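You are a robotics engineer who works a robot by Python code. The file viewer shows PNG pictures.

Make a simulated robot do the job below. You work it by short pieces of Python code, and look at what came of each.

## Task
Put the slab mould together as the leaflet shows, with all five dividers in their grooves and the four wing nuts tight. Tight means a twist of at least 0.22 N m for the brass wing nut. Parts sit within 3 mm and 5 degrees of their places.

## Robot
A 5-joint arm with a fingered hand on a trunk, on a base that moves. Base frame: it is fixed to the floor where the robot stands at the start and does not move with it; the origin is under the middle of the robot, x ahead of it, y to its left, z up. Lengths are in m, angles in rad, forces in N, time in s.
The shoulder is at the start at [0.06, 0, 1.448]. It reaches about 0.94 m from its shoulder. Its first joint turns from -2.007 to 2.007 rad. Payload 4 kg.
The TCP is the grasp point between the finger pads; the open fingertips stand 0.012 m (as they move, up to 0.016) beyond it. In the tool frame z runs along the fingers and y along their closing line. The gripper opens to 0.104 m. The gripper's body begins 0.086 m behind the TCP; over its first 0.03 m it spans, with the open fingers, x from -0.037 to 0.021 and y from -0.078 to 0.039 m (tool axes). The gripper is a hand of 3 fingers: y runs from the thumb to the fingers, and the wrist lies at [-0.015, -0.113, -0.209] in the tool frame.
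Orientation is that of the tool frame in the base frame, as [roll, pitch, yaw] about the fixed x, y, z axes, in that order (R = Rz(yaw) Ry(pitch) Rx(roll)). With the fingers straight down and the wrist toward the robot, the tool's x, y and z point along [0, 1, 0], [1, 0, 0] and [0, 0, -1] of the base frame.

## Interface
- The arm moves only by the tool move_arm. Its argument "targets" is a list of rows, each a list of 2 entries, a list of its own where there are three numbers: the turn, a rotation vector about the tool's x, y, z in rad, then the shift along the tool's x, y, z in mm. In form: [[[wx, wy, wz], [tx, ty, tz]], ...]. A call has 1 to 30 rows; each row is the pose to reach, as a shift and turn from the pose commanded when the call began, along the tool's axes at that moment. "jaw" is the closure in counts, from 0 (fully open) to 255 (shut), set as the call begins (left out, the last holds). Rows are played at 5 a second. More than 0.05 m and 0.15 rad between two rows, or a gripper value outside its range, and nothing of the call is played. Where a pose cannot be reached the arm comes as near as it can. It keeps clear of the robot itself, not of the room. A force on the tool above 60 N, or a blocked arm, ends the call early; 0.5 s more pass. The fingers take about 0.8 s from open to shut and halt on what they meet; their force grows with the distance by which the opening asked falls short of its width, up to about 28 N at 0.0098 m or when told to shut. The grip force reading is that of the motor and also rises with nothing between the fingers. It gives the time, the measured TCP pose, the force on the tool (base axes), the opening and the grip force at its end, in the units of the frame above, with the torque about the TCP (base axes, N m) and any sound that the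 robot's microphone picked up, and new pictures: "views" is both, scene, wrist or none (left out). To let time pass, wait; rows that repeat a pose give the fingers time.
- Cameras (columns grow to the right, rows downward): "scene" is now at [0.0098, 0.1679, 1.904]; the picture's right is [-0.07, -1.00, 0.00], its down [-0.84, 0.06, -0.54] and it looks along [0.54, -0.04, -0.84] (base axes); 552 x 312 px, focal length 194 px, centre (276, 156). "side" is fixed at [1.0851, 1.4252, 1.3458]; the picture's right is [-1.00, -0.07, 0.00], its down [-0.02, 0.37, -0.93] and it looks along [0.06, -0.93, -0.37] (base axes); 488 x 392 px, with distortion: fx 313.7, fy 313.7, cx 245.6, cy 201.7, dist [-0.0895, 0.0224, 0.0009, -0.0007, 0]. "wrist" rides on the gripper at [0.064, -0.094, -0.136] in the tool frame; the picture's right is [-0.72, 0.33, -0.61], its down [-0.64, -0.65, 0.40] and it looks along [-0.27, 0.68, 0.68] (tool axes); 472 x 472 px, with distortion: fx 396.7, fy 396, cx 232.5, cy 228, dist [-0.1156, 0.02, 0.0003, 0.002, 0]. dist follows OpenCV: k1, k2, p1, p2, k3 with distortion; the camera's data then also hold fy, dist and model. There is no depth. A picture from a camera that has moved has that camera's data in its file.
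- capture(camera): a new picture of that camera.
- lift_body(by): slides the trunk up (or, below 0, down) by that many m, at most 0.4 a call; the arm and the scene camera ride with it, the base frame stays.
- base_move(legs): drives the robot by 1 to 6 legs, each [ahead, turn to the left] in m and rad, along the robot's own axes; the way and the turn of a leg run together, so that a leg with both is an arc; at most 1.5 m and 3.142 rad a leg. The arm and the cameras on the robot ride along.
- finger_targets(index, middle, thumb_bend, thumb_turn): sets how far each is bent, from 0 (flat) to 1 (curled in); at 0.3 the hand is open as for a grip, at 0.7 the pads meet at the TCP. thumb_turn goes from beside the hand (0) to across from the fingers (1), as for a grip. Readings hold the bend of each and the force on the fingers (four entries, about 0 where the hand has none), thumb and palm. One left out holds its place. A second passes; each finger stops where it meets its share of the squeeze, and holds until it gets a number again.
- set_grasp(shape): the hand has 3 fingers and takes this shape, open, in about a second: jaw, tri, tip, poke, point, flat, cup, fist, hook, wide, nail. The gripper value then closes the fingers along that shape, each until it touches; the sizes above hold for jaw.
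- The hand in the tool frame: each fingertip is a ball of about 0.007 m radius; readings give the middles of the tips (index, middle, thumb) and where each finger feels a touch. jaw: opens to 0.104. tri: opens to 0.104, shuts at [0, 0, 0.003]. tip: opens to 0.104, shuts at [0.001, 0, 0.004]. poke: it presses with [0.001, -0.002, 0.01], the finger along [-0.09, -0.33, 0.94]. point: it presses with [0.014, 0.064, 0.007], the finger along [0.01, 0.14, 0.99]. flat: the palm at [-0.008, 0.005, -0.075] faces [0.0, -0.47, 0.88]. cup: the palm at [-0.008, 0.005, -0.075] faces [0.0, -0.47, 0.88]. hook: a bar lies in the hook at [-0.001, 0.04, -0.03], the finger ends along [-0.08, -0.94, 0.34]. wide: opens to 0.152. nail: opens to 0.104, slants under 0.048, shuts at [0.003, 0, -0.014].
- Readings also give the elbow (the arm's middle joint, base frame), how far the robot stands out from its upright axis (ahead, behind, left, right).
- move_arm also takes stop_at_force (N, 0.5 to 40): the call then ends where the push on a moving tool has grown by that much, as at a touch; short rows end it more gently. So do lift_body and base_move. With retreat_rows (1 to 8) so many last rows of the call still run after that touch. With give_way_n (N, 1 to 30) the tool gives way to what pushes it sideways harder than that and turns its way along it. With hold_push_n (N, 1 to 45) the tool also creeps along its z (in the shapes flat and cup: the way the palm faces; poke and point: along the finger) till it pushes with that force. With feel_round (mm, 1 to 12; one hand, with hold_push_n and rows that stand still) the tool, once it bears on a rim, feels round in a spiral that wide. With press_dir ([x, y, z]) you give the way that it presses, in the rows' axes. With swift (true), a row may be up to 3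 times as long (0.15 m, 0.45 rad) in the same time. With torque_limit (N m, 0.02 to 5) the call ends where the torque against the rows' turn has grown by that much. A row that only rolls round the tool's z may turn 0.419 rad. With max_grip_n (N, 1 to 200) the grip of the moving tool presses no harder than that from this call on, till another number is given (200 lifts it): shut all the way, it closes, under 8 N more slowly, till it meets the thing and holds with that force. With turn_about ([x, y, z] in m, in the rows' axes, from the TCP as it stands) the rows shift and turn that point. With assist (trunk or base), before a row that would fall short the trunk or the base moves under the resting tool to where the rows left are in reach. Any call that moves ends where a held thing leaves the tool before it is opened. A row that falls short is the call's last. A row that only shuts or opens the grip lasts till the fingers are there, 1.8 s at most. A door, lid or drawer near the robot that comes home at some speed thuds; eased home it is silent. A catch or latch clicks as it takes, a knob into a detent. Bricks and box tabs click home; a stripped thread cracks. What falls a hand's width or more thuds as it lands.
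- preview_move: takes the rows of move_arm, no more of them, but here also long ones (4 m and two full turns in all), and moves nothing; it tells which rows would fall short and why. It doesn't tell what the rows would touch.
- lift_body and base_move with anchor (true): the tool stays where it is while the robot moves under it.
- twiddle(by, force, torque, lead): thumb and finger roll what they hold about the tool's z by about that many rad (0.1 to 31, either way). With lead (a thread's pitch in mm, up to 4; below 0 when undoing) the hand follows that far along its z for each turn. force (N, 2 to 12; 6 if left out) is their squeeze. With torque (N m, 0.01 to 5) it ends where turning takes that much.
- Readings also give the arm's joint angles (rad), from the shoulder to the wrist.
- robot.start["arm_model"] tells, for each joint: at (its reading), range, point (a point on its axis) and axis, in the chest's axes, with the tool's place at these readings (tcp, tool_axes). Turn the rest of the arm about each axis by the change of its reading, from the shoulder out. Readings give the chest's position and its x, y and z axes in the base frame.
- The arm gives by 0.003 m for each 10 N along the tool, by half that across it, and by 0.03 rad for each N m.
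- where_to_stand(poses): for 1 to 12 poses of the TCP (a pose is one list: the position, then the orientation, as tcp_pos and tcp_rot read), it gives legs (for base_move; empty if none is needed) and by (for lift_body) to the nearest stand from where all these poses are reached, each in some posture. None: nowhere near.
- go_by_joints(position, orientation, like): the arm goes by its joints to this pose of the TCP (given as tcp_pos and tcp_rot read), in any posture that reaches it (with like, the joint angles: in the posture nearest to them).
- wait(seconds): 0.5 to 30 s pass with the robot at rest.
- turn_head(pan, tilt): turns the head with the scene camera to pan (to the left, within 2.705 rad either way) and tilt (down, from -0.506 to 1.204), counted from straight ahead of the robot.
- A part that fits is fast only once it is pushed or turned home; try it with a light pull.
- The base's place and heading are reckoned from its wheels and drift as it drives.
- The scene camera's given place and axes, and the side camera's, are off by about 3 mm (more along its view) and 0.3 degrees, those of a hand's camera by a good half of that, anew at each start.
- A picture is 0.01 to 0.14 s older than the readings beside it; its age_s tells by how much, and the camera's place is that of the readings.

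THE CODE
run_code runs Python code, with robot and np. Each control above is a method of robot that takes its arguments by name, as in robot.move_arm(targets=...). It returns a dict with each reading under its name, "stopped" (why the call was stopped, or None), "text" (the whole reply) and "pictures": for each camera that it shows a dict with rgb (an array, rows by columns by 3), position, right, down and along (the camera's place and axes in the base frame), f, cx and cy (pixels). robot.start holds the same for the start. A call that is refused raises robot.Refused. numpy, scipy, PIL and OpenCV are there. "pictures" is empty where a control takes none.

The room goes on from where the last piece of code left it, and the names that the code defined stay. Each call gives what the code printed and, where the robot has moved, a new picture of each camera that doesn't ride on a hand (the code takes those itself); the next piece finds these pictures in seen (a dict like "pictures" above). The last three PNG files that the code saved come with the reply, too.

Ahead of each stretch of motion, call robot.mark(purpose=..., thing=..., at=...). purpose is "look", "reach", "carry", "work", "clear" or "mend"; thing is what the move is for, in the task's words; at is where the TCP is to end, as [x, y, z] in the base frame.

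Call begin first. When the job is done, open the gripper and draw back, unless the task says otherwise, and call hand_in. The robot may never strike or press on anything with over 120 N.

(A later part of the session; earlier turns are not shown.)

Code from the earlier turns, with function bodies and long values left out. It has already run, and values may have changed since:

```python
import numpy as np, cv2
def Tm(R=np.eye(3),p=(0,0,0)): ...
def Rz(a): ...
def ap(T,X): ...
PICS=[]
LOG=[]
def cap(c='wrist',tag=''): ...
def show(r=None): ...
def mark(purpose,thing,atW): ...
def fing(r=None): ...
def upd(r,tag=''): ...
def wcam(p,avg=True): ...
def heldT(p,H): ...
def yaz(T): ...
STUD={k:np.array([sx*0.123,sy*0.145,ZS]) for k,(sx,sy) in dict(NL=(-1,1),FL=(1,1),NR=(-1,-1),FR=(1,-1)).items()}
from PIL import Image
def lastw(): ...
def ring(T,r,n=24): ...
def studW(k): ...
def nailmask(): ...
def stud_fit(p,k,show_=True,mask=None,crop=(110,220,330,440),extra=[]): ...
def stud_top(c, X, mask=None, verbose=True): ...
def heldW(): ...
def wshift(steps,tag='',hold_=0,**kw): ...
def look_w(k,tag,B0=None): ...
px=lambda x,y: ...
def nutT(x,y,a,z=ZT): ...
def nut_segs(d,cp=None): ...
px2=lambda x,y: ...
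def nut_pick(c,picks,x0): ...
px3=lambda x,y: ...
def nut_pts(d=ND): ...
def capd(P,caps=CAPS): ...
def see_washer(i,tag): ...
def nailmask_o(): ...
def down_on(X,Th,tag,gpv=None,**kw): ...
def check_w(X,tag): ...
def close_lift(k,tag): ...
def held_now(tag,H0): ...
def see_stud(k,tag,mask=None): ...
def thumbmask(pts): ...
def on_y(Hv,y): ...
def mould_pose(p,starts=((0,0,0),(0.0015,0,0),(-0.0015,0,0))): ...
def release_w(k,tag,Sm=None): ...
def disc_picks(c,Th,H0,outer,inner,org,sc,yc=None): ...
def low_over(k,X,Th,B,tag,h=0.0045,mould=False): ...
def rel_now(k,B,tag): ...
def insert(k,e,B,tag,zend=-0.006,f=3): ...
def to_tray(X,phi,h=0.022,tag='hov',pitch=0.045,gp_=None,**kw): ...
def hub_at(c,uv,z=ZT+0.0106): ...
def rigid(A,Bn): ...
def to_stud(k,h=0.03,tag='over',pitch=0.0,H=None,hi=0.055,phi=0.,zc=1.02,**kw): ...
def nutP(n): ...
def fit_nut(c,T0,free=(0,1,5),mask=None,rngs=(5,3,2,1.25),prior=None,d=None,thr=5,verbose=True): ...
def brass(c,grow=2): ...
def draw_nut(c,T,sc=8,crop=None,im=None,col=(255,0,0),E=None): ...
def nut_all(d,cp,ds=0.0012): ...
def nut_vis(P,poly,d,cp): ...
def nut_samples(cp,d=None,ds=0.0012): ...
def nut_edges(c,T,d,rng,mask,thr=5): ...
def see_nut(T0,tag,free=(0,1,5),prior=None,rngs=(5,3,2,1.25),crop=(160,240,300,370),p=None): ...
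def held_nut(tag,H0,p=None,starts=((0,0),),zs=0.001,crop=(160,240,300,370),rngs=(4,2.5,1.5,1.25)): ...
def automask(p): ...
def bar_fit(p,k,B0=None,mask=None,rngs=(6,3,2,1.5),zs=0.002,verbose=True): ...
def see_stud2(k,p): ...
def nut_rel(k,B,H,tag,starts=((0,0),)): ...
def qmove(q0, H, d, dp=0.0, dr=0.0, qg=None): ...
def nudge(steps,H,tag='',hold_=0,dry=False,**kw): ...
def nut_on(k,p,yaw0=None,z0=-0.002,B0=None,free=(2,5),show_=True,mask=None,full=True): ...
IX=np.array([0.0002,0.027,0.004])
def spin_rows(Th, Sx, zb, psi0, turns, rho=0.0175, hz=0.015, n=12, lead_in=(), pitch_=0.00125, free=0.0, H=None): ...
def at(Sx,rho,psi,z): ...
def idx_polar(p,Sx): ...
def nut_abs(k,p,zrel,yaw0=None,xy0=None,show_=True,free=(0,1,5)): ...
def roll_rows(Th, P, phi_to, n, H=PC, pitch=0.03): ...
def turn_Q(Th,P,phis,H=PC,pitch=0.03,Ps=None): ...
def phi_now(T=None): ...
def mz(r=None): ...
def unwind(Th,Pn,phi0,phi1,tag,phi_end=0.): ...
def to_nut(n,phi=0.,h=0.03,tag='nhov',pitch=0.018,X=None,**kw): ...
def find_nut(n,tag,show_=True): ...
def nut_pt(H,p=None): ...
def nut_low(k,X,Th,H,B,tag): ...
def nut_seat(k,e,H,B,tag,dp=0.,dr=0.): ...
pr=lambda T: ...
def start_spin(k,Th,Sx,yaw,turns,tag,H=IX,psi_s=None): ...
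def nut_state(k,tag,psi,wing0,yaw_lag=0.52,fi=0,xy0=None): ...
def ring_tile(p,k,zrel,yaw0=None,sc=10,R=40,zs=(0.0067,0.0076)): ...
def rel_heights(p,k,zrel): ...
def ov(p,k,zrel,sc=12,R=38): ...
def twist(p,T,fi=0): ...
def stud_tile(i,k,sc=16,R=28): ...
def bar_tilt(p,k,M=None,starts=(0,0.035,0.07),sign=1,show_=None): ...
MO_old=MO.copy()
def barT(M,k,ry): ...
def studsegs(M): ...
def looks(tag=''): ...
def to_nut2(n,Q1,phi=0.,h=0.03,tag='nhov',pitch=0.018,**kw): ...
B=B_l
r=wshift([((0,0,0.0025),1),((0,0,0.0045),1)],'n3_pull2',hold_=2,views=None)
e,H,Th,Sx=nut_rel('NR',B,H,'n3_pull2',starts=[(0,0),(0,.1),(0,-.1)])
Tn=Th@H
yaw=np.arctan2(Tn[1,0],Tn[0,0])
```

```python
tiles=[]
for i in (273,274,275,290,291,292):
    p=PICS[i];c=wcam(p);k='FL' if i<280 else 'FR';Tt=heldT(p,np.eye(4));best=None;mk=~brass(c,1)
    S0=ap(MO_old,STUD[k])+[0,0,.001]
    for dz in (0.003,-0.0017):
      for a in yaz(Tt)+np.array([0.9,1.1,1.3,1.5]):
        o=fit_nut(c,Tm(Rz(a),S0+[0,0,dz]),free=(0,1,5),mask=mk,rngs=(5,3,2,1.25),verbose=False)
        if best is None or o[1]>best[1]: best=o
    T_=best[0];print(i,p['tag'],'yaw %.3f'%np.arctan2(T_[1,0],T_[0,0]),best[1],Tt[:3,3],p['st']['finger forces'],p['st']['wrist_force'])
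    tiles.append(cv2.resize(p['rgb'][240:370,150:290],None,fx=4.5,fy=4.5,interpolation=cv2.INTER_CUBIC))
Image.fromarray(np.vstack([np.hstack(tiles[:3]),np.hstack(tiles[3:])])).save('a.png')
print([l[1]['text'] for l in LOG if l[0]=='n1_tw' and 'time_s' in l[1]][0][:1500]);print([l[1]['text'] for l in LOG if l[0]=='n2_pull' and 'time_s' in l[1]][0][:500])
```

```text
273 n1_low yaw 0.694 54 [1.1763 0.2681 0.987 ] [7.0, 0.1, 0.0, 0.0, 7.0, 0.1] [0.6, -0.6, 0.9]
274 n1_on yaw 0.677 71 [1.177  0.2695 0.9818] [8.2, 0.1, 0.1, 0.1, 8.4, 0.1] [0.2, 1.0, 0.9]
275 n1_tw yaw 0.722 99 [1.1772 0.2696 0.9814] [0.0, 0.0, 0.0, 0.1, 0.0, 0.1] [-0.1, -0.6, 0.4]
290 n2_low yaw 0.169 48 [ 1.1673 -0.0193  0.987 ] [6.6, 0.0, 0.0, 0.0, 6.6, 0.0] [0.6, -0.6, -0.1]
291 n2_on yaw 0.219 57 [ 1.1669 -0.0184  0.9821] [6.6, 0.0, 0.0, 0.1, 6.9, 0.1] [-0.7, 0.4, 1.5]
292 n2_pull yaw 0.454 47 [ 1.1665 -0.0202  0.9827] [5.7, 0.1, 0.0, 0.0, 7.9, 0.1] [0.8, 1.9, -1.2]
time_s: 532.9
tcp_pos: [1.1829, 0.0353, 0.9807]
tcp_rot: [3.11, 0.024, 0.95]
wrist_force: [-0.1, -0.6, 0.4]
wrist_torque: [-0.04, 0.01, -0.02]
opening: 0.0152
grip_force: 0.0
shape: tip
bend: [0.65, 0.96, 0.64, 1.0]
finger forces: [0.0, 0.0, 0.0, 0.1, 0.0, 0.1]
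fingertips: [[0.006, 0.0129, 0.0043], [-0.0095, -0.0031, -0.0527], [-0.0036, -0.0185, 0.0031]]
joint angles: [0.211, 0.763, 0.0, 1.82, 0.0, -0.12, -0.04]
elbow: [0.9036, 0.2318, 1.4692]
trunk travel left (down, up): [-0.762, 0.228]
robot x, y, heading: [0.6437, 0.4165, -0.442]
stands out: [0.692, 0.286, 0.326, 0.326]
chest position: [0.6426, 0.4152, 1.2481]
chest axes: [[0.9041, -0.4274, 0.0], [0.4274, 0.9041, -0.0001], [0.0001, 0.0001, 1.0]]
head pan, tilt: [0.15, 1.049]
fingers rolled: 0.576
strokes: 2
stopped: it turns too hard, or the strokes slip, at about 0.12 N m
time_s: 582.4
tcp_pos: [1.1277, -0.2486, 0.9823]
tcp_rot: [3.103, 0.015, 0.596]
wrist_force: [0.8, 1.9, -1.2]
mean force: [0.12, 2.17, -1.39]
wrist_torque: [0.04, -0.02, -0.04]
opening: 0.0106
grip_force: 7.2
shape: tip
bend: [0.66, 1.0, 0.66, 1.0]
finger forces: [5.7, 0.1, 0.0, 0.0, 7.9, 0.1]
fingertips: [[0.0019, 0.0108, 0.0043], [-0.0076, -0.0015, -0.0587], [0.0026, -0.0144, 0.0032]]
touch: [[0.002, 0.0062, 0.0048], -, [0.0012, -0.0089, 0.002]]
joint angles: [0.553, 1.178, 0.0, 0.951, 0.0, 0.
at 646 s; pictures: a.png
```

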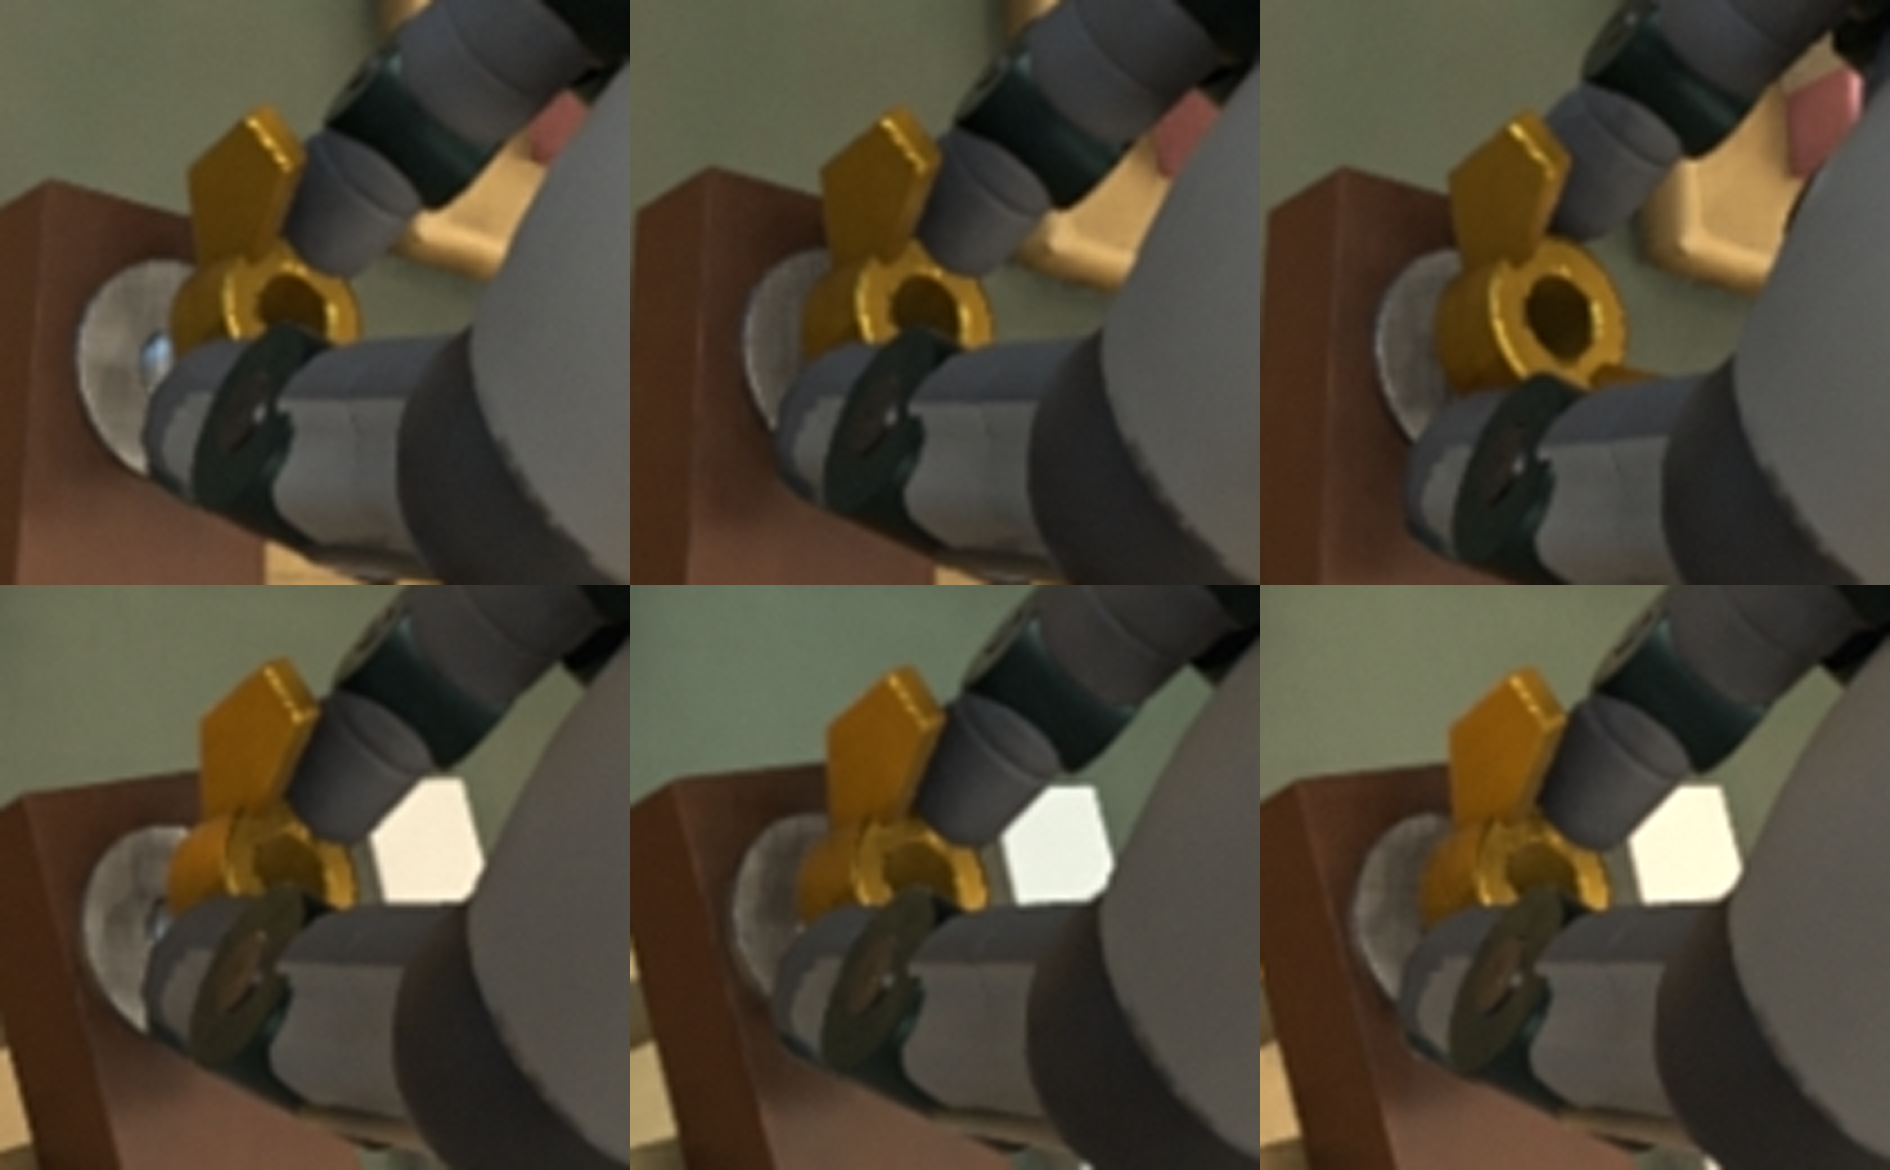

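```python
r=wshift([((0,0,-0.002),1),((0,0,-0.0036),1)],'n3_on3',hold_=1,views=None);fing(r)
e,H,Th,Sx=nut_rel('NR',B,H,'n3_on3',starts=[(0,0),(0,.1),(0,-.1)]);e=ap(Th,nut_pt(H))-Sx;print(e)
if e[2]<-0.0007 and np.hypot(e[0],e[1])<0.0013:
    r=robot.twiddle(by=1.0,force=5,lead=1.25);upd(r,'n3_tw');show(r);fing(r);print(r['text'].split('\n')[-3:])
    p=cap('wrist','n3_tw');Th=heldT(p,np.eye(4));T3,yaw=nut_abs('NR',p,-0.0018,None,Sx[:2])
```

```text
t 646.7 stop None | tcpW [ 0.9249 -0.0117  0.9812] y [ 0.4327 -0.901   0.0306] z [ 0.0096 -0.0293 -0.9995] | F [-0.29   0.562  2.9  ] M [-0.0296 -0.0046 -0.02  ] open 0.0074 grip 8.1 | q [ 0.838  0.806  1.73  -0.072 -0.005] base [ 0.586   0.5631 -0.2874] chest z 1.2486
   >> ['touch: [[0.0008, 0.005, 0.0044], -, [0.001, -0.0132, 0.0038]]', "joints allow a turn about the tool's z of: [0.0, 0.0]"]
bend [0.67, 1.0, 0.64, 1.0] ff [9.5, 0.0, 0.0, 0.0, 10.5, 0.0] tips [[0.0009, 0.0078, 0.0029], [-0.0089, -0.0027, -0.0581], [0.0007, -0.0182, 0.0031]] touch [[0.0008, 0.005, 0.0044], None, [0.001, -0.0132, 0.0038]]
score 96 138 in tool [ 0.0021 -0.0052  0.012 ] axis [ 0.0011  0.0272 -0.9997] wing [-0.538   0.8427  0.0225] axisW [0.0019 0.0066 1.    ] yc -0.005200000000000001
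n [345] median |res| 0.07 px x=0.0001(0.0001) y=-0.0009(0.0001) z=0.0005(0.0002) rz=-0.0004(0.0003)
nut-stud [ 0.      0.0002 -0.0016]
[ 0.      0.0003 -0.0014]
t 653.6 stop None | tcpW [ 0.9241 -0.0118  0.9803] y [ 0.4327 -0.901   0.0306] z [ 0.0096 -0.0293 -0.9995] | F [-0.3734  0.4478  0.7   ] M [ 0.0373 -0.0448 -0.01  ] open 0.0132 grip 0.1 | q [ 0.84   0.808  1.73  -0.073 -0.005] base [ 0.586   0.5631 -0.2874] chest z 1.2486
bend [0.65, 0.95, 0.65, 1.0] ff [0.0, 0.0, 0.0, 0.0, 0.1, 0.0] tips [[0.007, 0.0121, 0.0042], [-0.0087, -0.0033, -0.0514], [-0.0057, -0.0208, 0.0034]] touch None
['head pan, tilt: [0.15, 1.049]', 'fingers rolled: 1.012', 'strokes: 3']
nut [ 0.924  -0.0057  0.9693] yaw 0.735 score 105 165 | z by size 0.0002
at 654 s; pictures: scene, side, a.png
```

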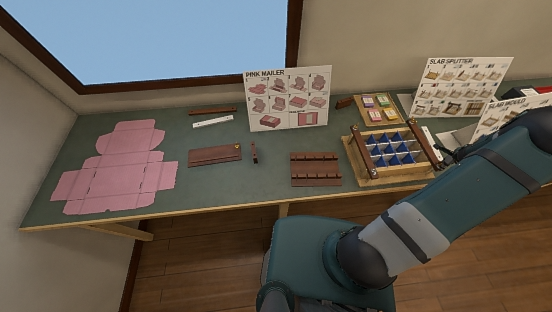

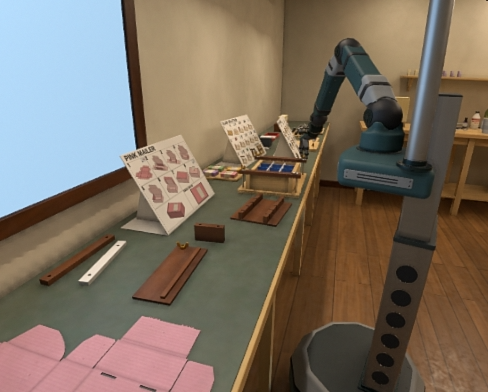

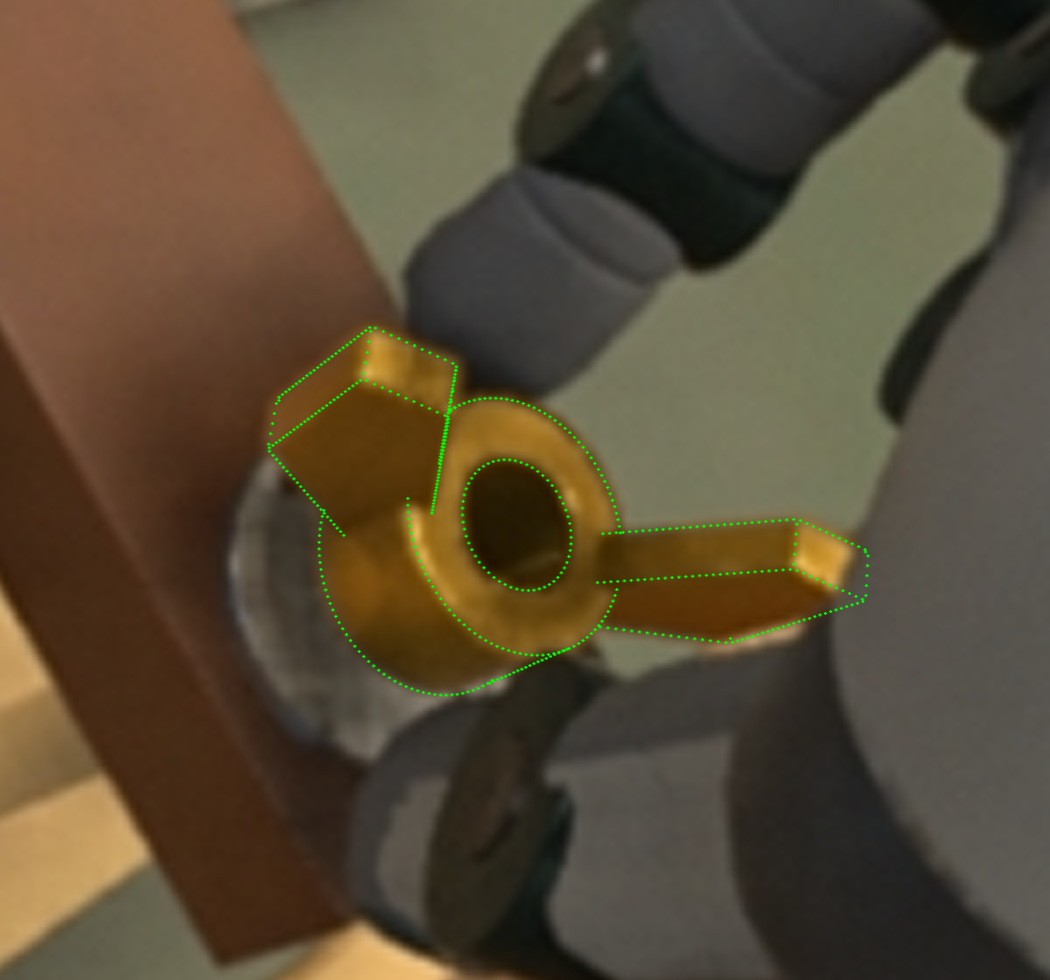

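```python
Sx3=np.r_[T3[:2,3],T3[2,3]+0.0018];yaw_start3=-1.686
psi,wing0=start_spin('NR',Th,Sx3,yaw,1.0,'n3_spin1');print(psi,wing0)
T3,yaw,Th=nut_state('NR','n3_s1',psi,wing0,xy0=Sx3[:2]);twist(lastw(),T3) if lastw()['st'].get('touch') else 0
```

```text
t 656.8 stop None | tcpW [0.9151 0.0028 0.9856] y [ 0.4327 -0.9009  0.0346] z [ 0.0123 -0.0325 -0.9994] | F [2.4086 0.7803 0.2   ] M [0.  0.  0.1] open 0.0433 grip 0.0 | q [ 0.841  0.763  1.805 -0.106 -0.009] base [ 0.5862  0.563  -0.2874] chest z 1.2486
   >> ['touch: [[-0.0045, 0.028, 0.0044], -, -]', "joints allow a turn about the tool's z of: [0.0, 0.0]"]
bend [0.51, 0.93, 0.53, 1.0] ff [2.1, 0.0, 0.1, 0.0, 0.1, 0.0] tips [[-0.0002, 0.0309, 0.0035], [-0.0088, -0.0038, -0.0469], [0.0007, -0.0275, 0.0031]] touch [[-0.0045, 0.028, 0.0044], None, None]
-7.8062407262362505 -2.406434757601438
nut [ 0.924  -0.0058  0.9682] yaw -1.769 score 111 162 | z by size 0.0003
turned 5.65 zrel -0.0029 finger rho 0.0204 psi-yaw 0.39 h 0.0150
contact r 0.0193 h 0.0140 F [2.4 0.8 0.2] ff [2.1, 0.0, 0.1, 0.0, 0.1, 0.0] twist 0.045
at 658 s; pictures: scene, side, a.png
```

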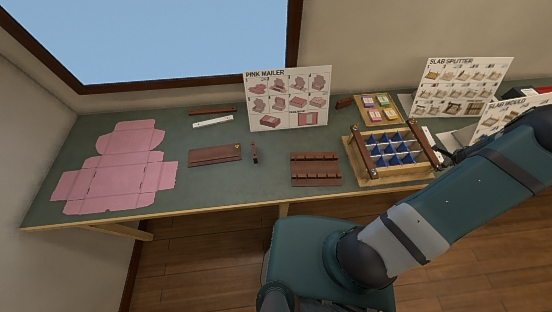

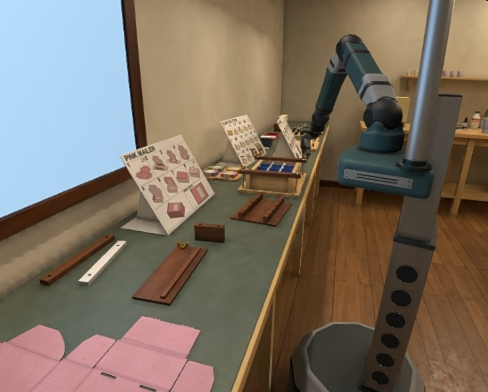

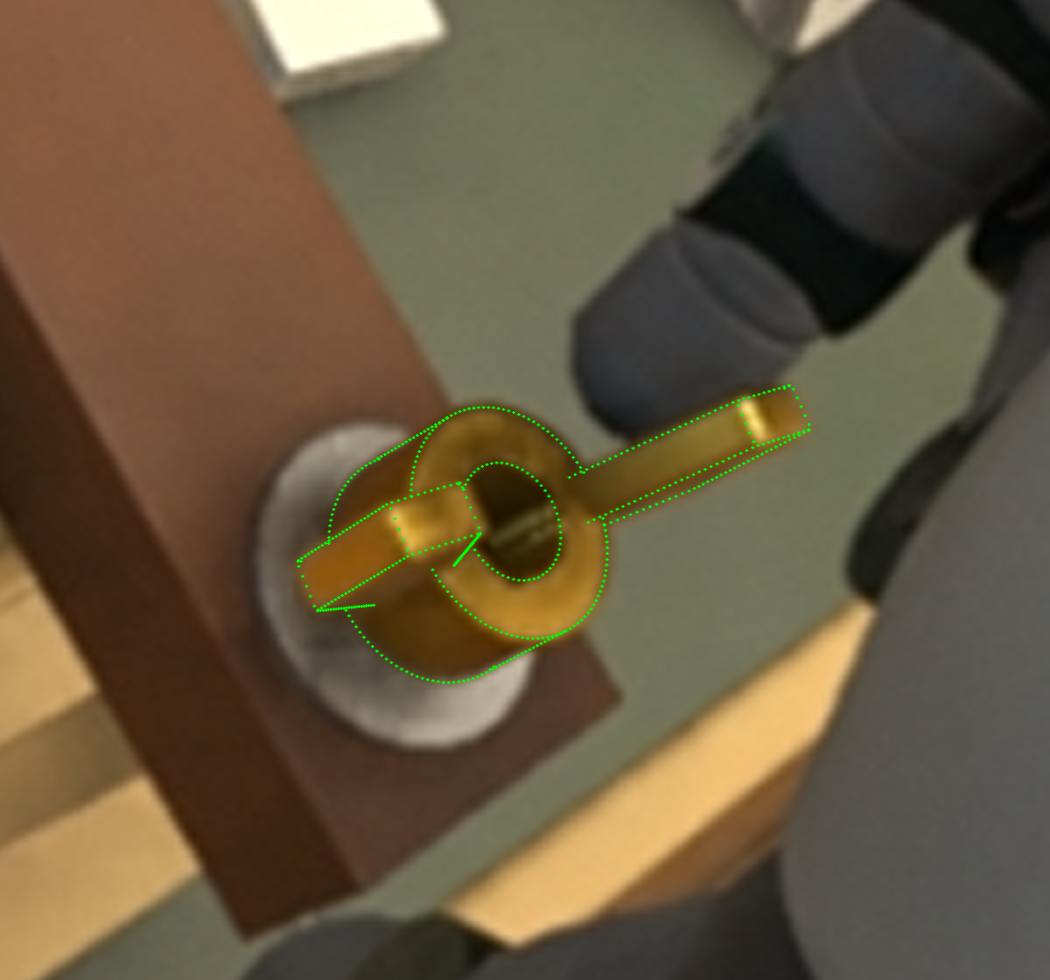

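```python
IX2=np.array([0,0.029,0.004])
steps,psi=spin_rows(Th,T3[:3,3],T3[2,3],psi,2.8,n=10,rho=0.0172,H=IX2)
r=nudge(steps,IX2,'n3_spin2',views=None);fing(r)
T3,yaw,Th=nut_state('NR','n3_s2',psi,wing0,xy0=T3[:2,3]);twist(lastw(),T3) if lastw()['st'].get('touch') else 0;print(psi,yaw,yaw_start3-yaw)
```

```text
t 663.6 stop None | tcpW [0.9265 0.0158 0.9833] y [ 0.457  -0.8887  0.0366] z [ 0.0096 -0.0362 -0.9993] | F [0.4144 1.8863 0.    ] M [-0.0281 -0.0145  0.01  ] open 0.0395 grip 0.1 | q [ 0.815  0.756  1.826 -0.122 -0.01 ] base [ 0.586   0.5631 -0.2874] chest z 1.2485
   >> ['touch: [[-0.0031, 0.0306, -0.0008], -, -]', "joints allow a turn about the tool's z of: [0.0, 0.0]"]
bend [0.57, 0.93, 0.54, 1.0] ff [2.3, 0.0, 0.0, 0.0, 0.0, 0.0] tips [[0.0007, 0.0239, 0.0044], [-0.0088, -0.0038, -0.0469], [0.0007, -0.0275, 0.0031]] touch [[-0.0031, 0.0306, -0.0008], None, None]
nut [ 0.924  -0.0055  0.9647] yaw -0.717 score 125 149 | z by size -0.0001
turned 23.44 zrel -0.0064 finger rho 0.0140 psi-yaw 0.69 h 0.0157
contact r 0.0158 h 0.0211 F [0.4 1.9 0. ] ff [2.3, 0.0, 0.0, 0.0, 0.0, 0.0] twist 0.029
-25.399159586339092 -25.849424140815984 24.163424140815984
at 664 s; pictures: scene, side, a.png
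```

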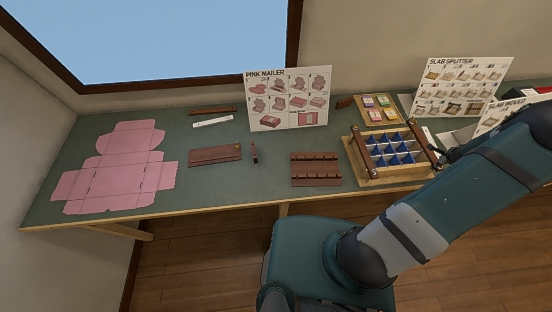

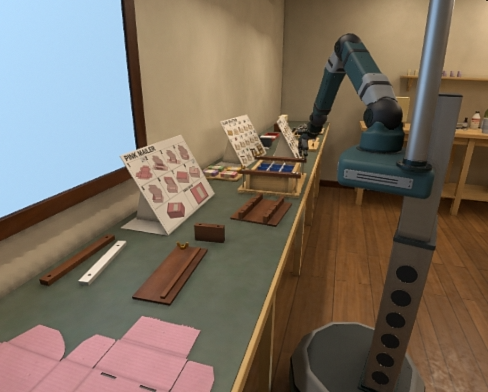

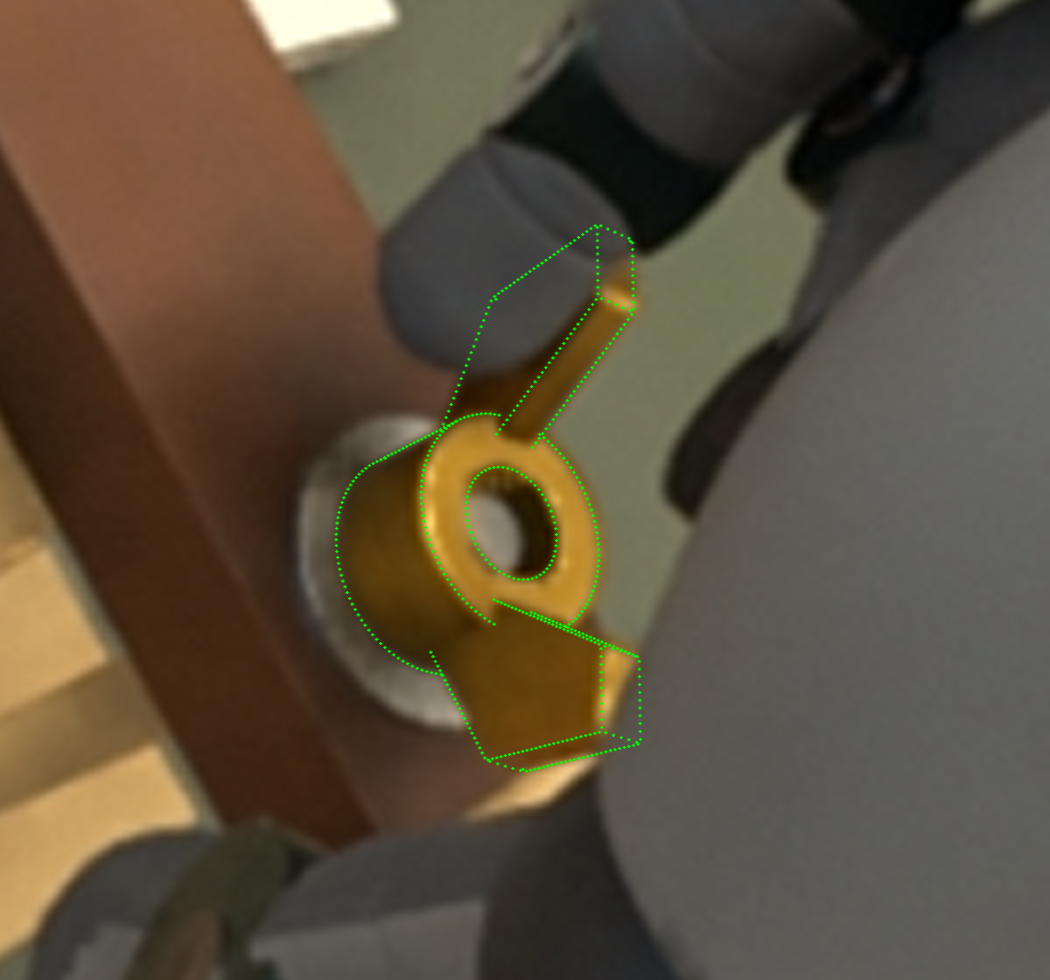

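```python
def arc(Th,S,zc,psi0,dpsi,n,rho=0.018,H=IX,dz=0.):
    P0=ap(Th,H);return [(at(S,rho,psi0-dpsi*i/n,zc+dz*i/n)-P0,1) for i in range(1,n+1)]
S3_=T3[:3,3].copy();P_=ap(Th,IX)-S3_;a0=np.arctan2(P_[1],P_[0]);print(a0,psi%(2*np.pi)-2*np.pi,np.hypot(*P_[:2]),P_[2])
r=nudge(arc(Th,S3_,S3_[2]+0.015,a0,1.1,5,rho=0.0175),IX,'n3_spin3',hold_=2,views=None);fing(r);psi-=1.1
T3,yaw,Th=nut_state('NR','n3_s3',psi,wing0,xy0=T3[:2,3]);twist(lastw(),T3) if lastw()['st'].get('touch') else 0;print(psi,yaw,yaw_start3-yaw)
```

```text
-0.21647609146109192 -0.26641835762074706 0.015368536578071792 0.016180341911841478
t 666.0 stop None | tcpW [0.9176 0.0011 0.9838] y [ 0.4372 -0.8986  0.0376] z [ 0.0128 -0.0355 -0.9993] | F [2.5138 1.4039 0.7   ] M [-0.0198 -0.0031  0.09  ] open 0.0406 grip 0.1 | q [ 0.838  0.771  1.798 -0.113 -0.009] base [ 0.586   0.5631 -0.2874] chest z 1.2486
   >> ['mean force: [2.87, 0.63, 0.31]', 'touch: [[-0.0039, 0.0252, 0.0037], -, -]', "joints allow a turn about the tool's z of: [0.0, 0.0]"]
bend [0.53, 0.93, 0.53, 1.0] ff [2.8, 0.0, 0.0, 0.0, 0.0, 0.1] tips [[-0.0001, 0.0282, 0.0036], [-0.0088, -0.0038, -0.0469], [0.0007, -0.0275, 0.0031]] touch [[-0.0039, 0.0252, 0.0037], None, None]
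nut [ 0.9243 -0.0065  0.9645] yaw -1.611 score 119 165 | z by size 0.0011
turned 24.34 zrel -0.0066 finger rho 0.0184 psi-yaw 0.38 h 0.0166
contact r 0.0164 h 0.0164 F [2.5 1.4 0.7] ff [2.8, 0.0, 0.0, 0.0, 0.0, 0.1] twist 0.043
-26.499159586339093 -26.743517363632897 25.057517363632897
at 666 s; pictures: scene, side, a.png
```

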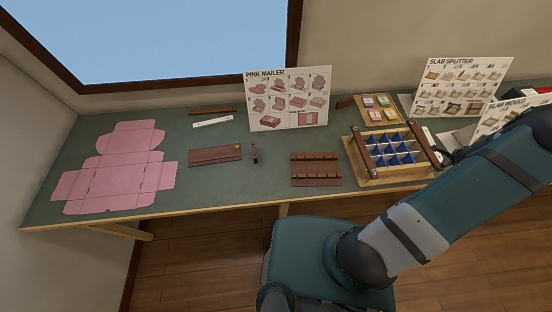

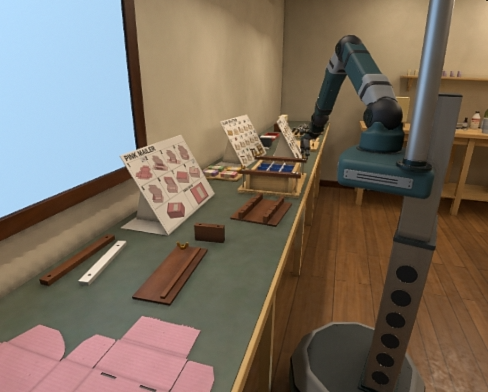

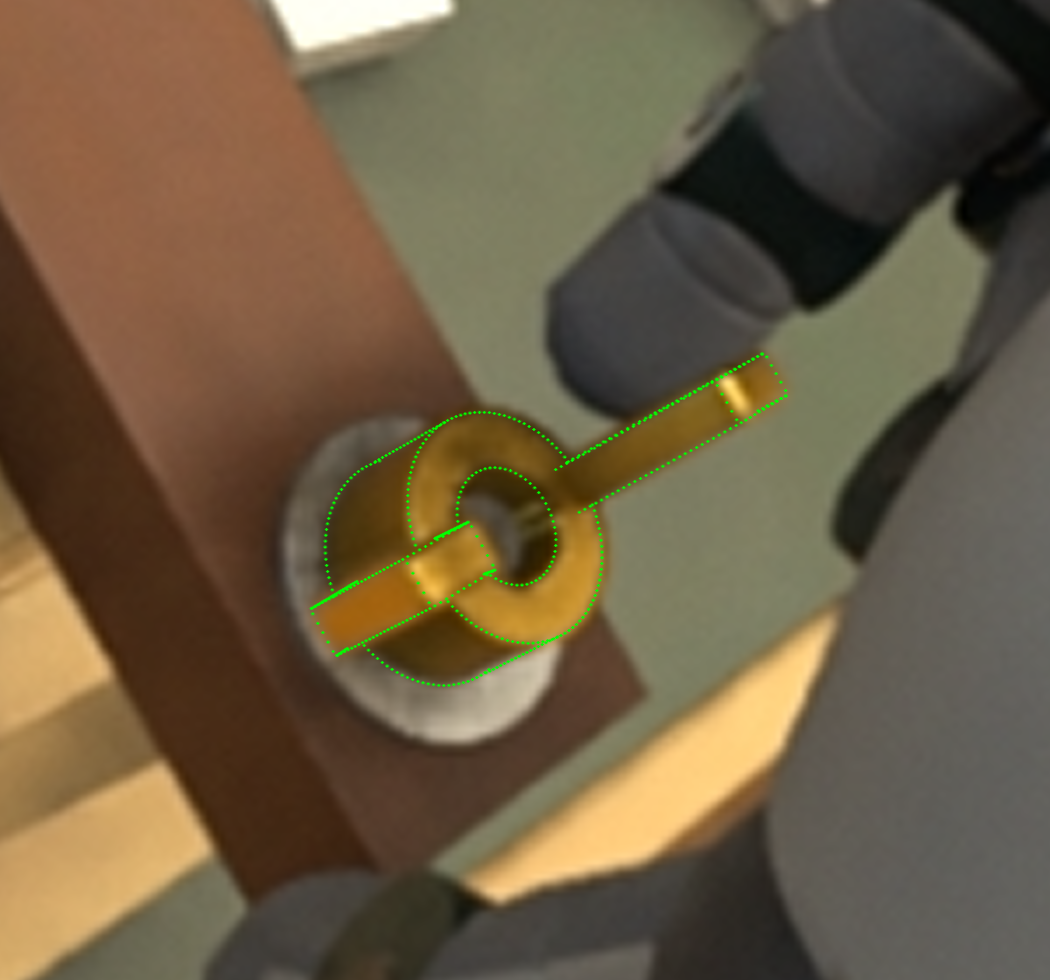

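```python
S3_=np.r_[(S3_[:2]+T3[:2,3])/2,0.9644];P_=ap(Th,IX)-S3_;a0=np.arctan2(P_[1],P_[0]);print(a0,np.hypot(*P_[:2]),P_[2])
r=nudge(arc(Th,S3_,S3_[2]+0.016,a0,0.7,4,rho=0.0172,dz=-0.001),IX,'n3_spin4',hold_=2,views=None);fing(r);psi-=0.7
T3,yaw,Th=nut_state('NR','n3_s4',psi,wing0,xy0=T3[:2,3],yaw_lag=0.3);twist(lastw(),T3) if lastw()['st'].get('touch') else 0;print(psi,yaw,yaw_start3-yaw)
```

```text
-1.2277298772444403 0.017695840924486925 0.016265354123107034
t 667.4 stop None | tcpW [0.9067 0.0002 0.9816] y [ 0.4219 -0.9059  0.0376] z [ 0.0095 -0.037  -0.9993] | F [ 3.362  -0.7917  0.6   ] M [-0.0151 -0.0327  0.08  ] open 0.0418 grip 0.1 | q [ 0.857  0.766  1.813 -0.12  -0.01 ] base [ 0.586   0.5631 -0.2874] chest z 1.2486
   >> ['mean force: [3.64, -1.53, 0.77]', 'touch: [[-0.002, 0.0237, 0.0044], -, -]', "joints allow a turn about the tool's z of: [0.0, 0.0]"]
bend [0.53, 0.93, 0.53, 1.0] ff [3.4, 0.1, 0.1, 0.0, 0.0, 0.0] tips [[-0.0008, 0.029, 0.0045], [-0.0088, -0.0038, -0.0469], [0.0007, -0.0275, 0.0031]] touch [[-0.002, 0.0237, 0.0044], None, None]
nut [ 0.9237 -0.0068  0.9644] yaw -2.250 score 127 168 | z by size -0.0003
turned 24.98 zrel -0.0067 finger rho 0.0208 psi-yaw 0.37 h 0.0142
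contact r 0.0182 h 0.0141 F [ 3.4 -0.8  0.6] ff [3.4, 0.1, 0.1, 0.0, 0.0, 0.0] twist 0.060
-27.199159586339093 -27.38275326850367 25.69675326850367
at 668 s; pictures: scene, side, a.png
```

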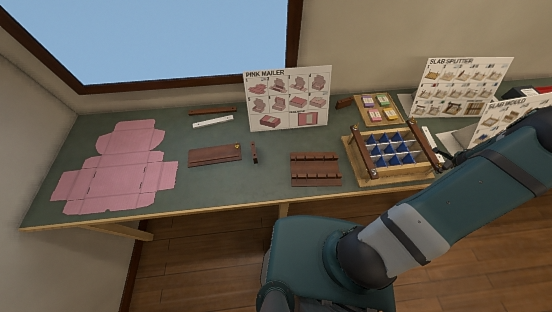

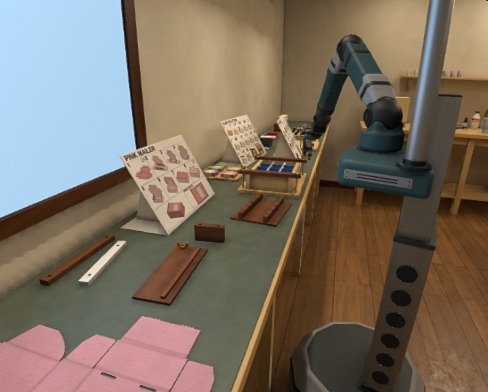

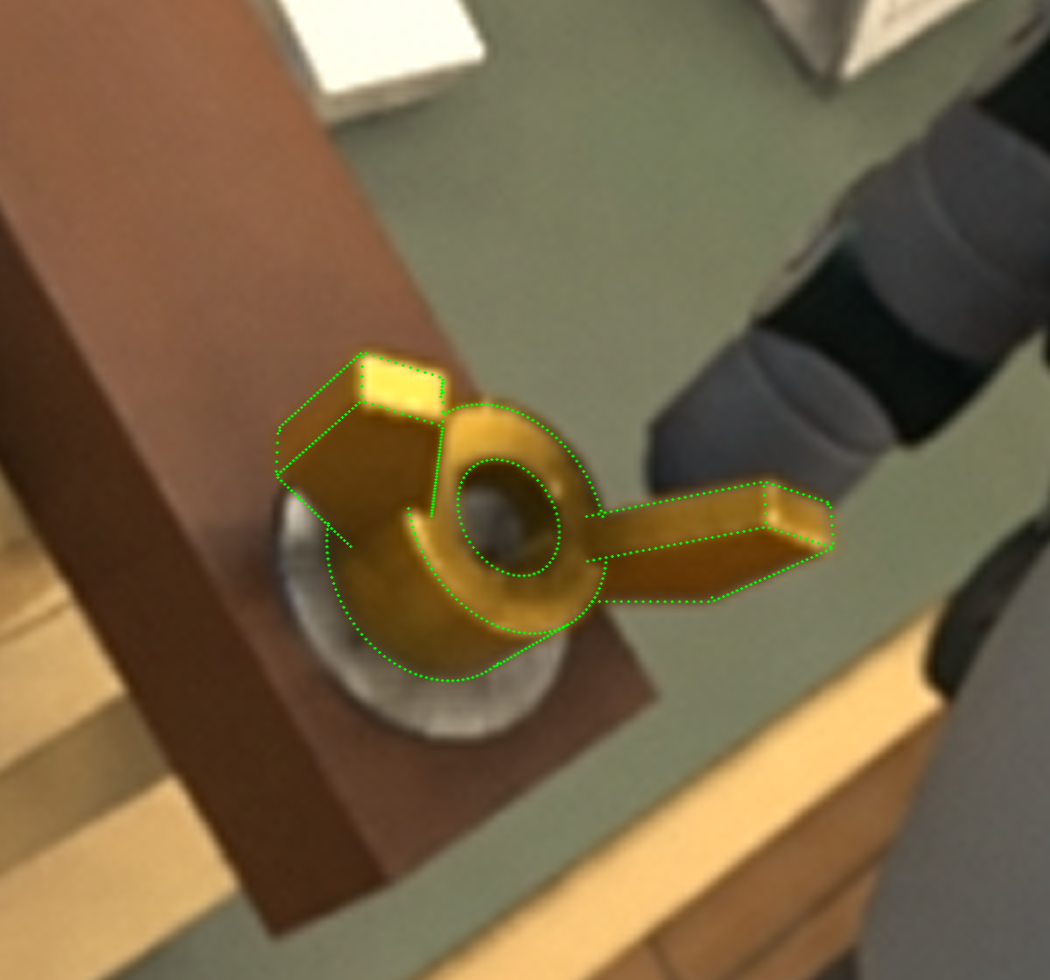

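```python
S3_=np.r_[(S3_[:2]+T3[:2,3])/2,0.9643];P_=ap(Th,IX)-S3_;a0=np.arctan2(P_[1],P_[0]);print(a0,np.hypot(*P_[:2]),P_[2]);P0=ap(Th,IX);z0=P0[2]
steps=[(at(S3_,r_,a0-da,z0+dz)-P0,1) for r_,da,dz in ((0.0178,0.17,0.0005),(0.0172,0.33,0),(0.017,0.46,-0.002),(0.017,0.58,-0.004))]
r=nudge(steps,IX,'n3_t1',hold_=3,views=None);fing(r);psi-=0.58
T3,yaw,Th=nut_state('NR','n3_t1',psi,wing0,xy0=T3[:2,3],yaw_lag=0.2);twist(lastw(),T3) if lastw()['st'].get('touch') else 0;print(psi,yaw,yaw_start3-yaw)
```

```text
-1.917635607891697 0.01906615312201127 0.014775473757763447
t 669.1 stop None | tcpW [0.899  0.0066 0.9777] y [ 0.4145 -0.9091  0.0416] z [ 0.0127 -0.0399 -0.9991] | F [ 3.4404 -5.8398  3.5   ] M [-0.0812 -0.0633 -0.02  ] open 0.0432 grip 0.1 | q [ 0.862  0.759  1.848 -0.155 -0.009] base [ 0.586   0.5631 -0.2874] chest z 1.2484
   >> ['mean force: [2.66, -5.3, 2.76]', 'touch: [[0.0003, 0.0244, 0.0044], -, -]', "joints allow a turn about the tool's z of: [0.0, 0.0]"]
bend [0.53, 0.93, 0.53, 1.0] ff [6.1, 0.0, 0.0, 0.0, 0.1, 0.1] tips [[-0.0008, 0.029, 0.0045], [-0.0088, -0.0038, -0.0469], [0.0007, -0.0275, 0.0031]] touch [[0.0003, 0.0244, 0.0044], None, None]
nut [ 0.9237 -0.0048  0.9643] yaw -2.727 score 115 171 | z by size -0.0003
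turned 25.45 zrel -0.0068 finger rho 0.0204 psi-yaw 0.43 h 0.0103
contact r 0.0180 h 0.0102 F [ 3.4 -5.8  3.5] ff [6.1, 0.0, 0.0, 0.0, 0.1, 0.1] twist 0.121
-27.77915958633909 -27.859487152043478 26.173487152043478
at 669 s; pictures: scene, side, a.png
```

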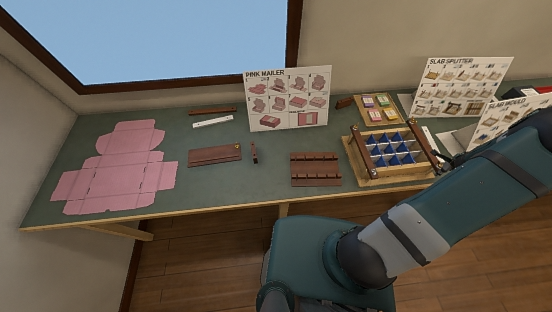

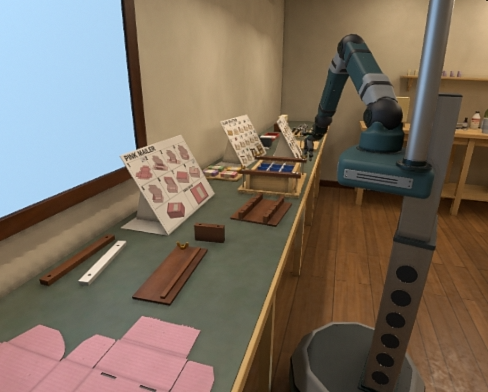

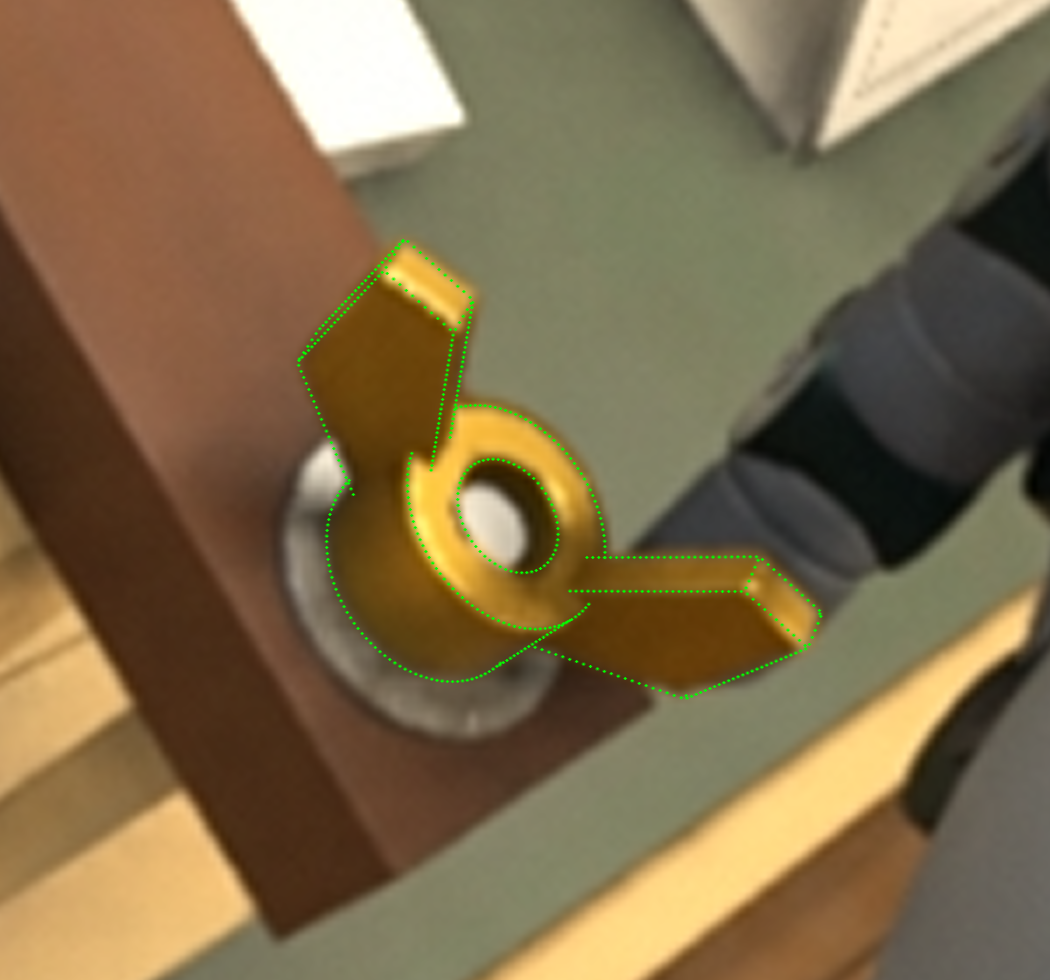

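```python
S3_=T3[:3,3].copy();P_=ap(Th,IX)-S3_;a0=np.arctan2(P_[1],P_[0]);print(a0,np.hypot(*P_[:2]),P_[2]);P0=ap(Th,IX);z0=P0[2]
steps=[(at(S3_,r_,a0-da,z0+dz)-P0,1) for r_,da,dz in ((0.0175,0.03,0.0035),(0.0168,0.13,0.006),(0.0165,0.25,0.006),(0.0165,0.36,0.0045))]
r=nudge(steps,IX,'n3_t2',hold_=3,views=None);fing(r);psi-=0.36
T3,yaw,Th=nut_state('NR','n3_t2',psi,wing0,xy0=T3[:2,3],yaw_lag=0.1);twist(lastw(),T3) if lastw()['st'].get('touch') else 0;print(psi,yaw,yaw_start3-yaw)
```

```text
-2.369423794175044 0.01876206260636917 0.010677557637467583
t 670.9 stop None | tcpW [0.8959 0.0118 0.9803] y [ 0.4127 -0.91    0.0406] z [ 0.014  -0.0382 -0.9992] | F [ 2.0469 -8.5872 -2.4   ] M [ 0.0547  0.0389 -0.08  ] open 0.0415 grip 0.0 | q [ 0.864  0.74   1.876 -0.159 -0.007] base [ 0.586   0.5631 -0.2874] chest z 1.2486
   >> ['mean force: [0.83, -9.11, -2.87]', 'touch: [[0.0019, 0.0239, 0.0039], -, -]', "joints allow a turn about the tool's z of: [0.0, 0.0]"]
bend [0.53, 0.93, 0.53, 1.0] ff [9.8, 0.1, 0.0, 0.0, 0.1, 0.1] tips [[0.0002, 0.0284, 0.0042], [-0.0088, -0.0038, -0.0469], [0.0007, -0.0275, 0.0031]] touch [[0.0019, 0.0239, 0.0039], None, None]
nut [ 0.9226 -0.0054  0.9643] yaw -3.066 score 129 174 | z by size 0.0001
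turned 25.79 zrel -0.0068 finger rho 0.0173 psi-yaw 0.45 h 0.0142
contact r 0.0158 h 0.0143 F [ 2.  -8.6 -2.4] ff [9.8, 0.1, 0.0, 0.0, 0.1, 0.1] twist 0.139
-28.13915958633909 -28.19847857460764 26.51247857460764
at 671 s; pictures: scene, side, a.png
```

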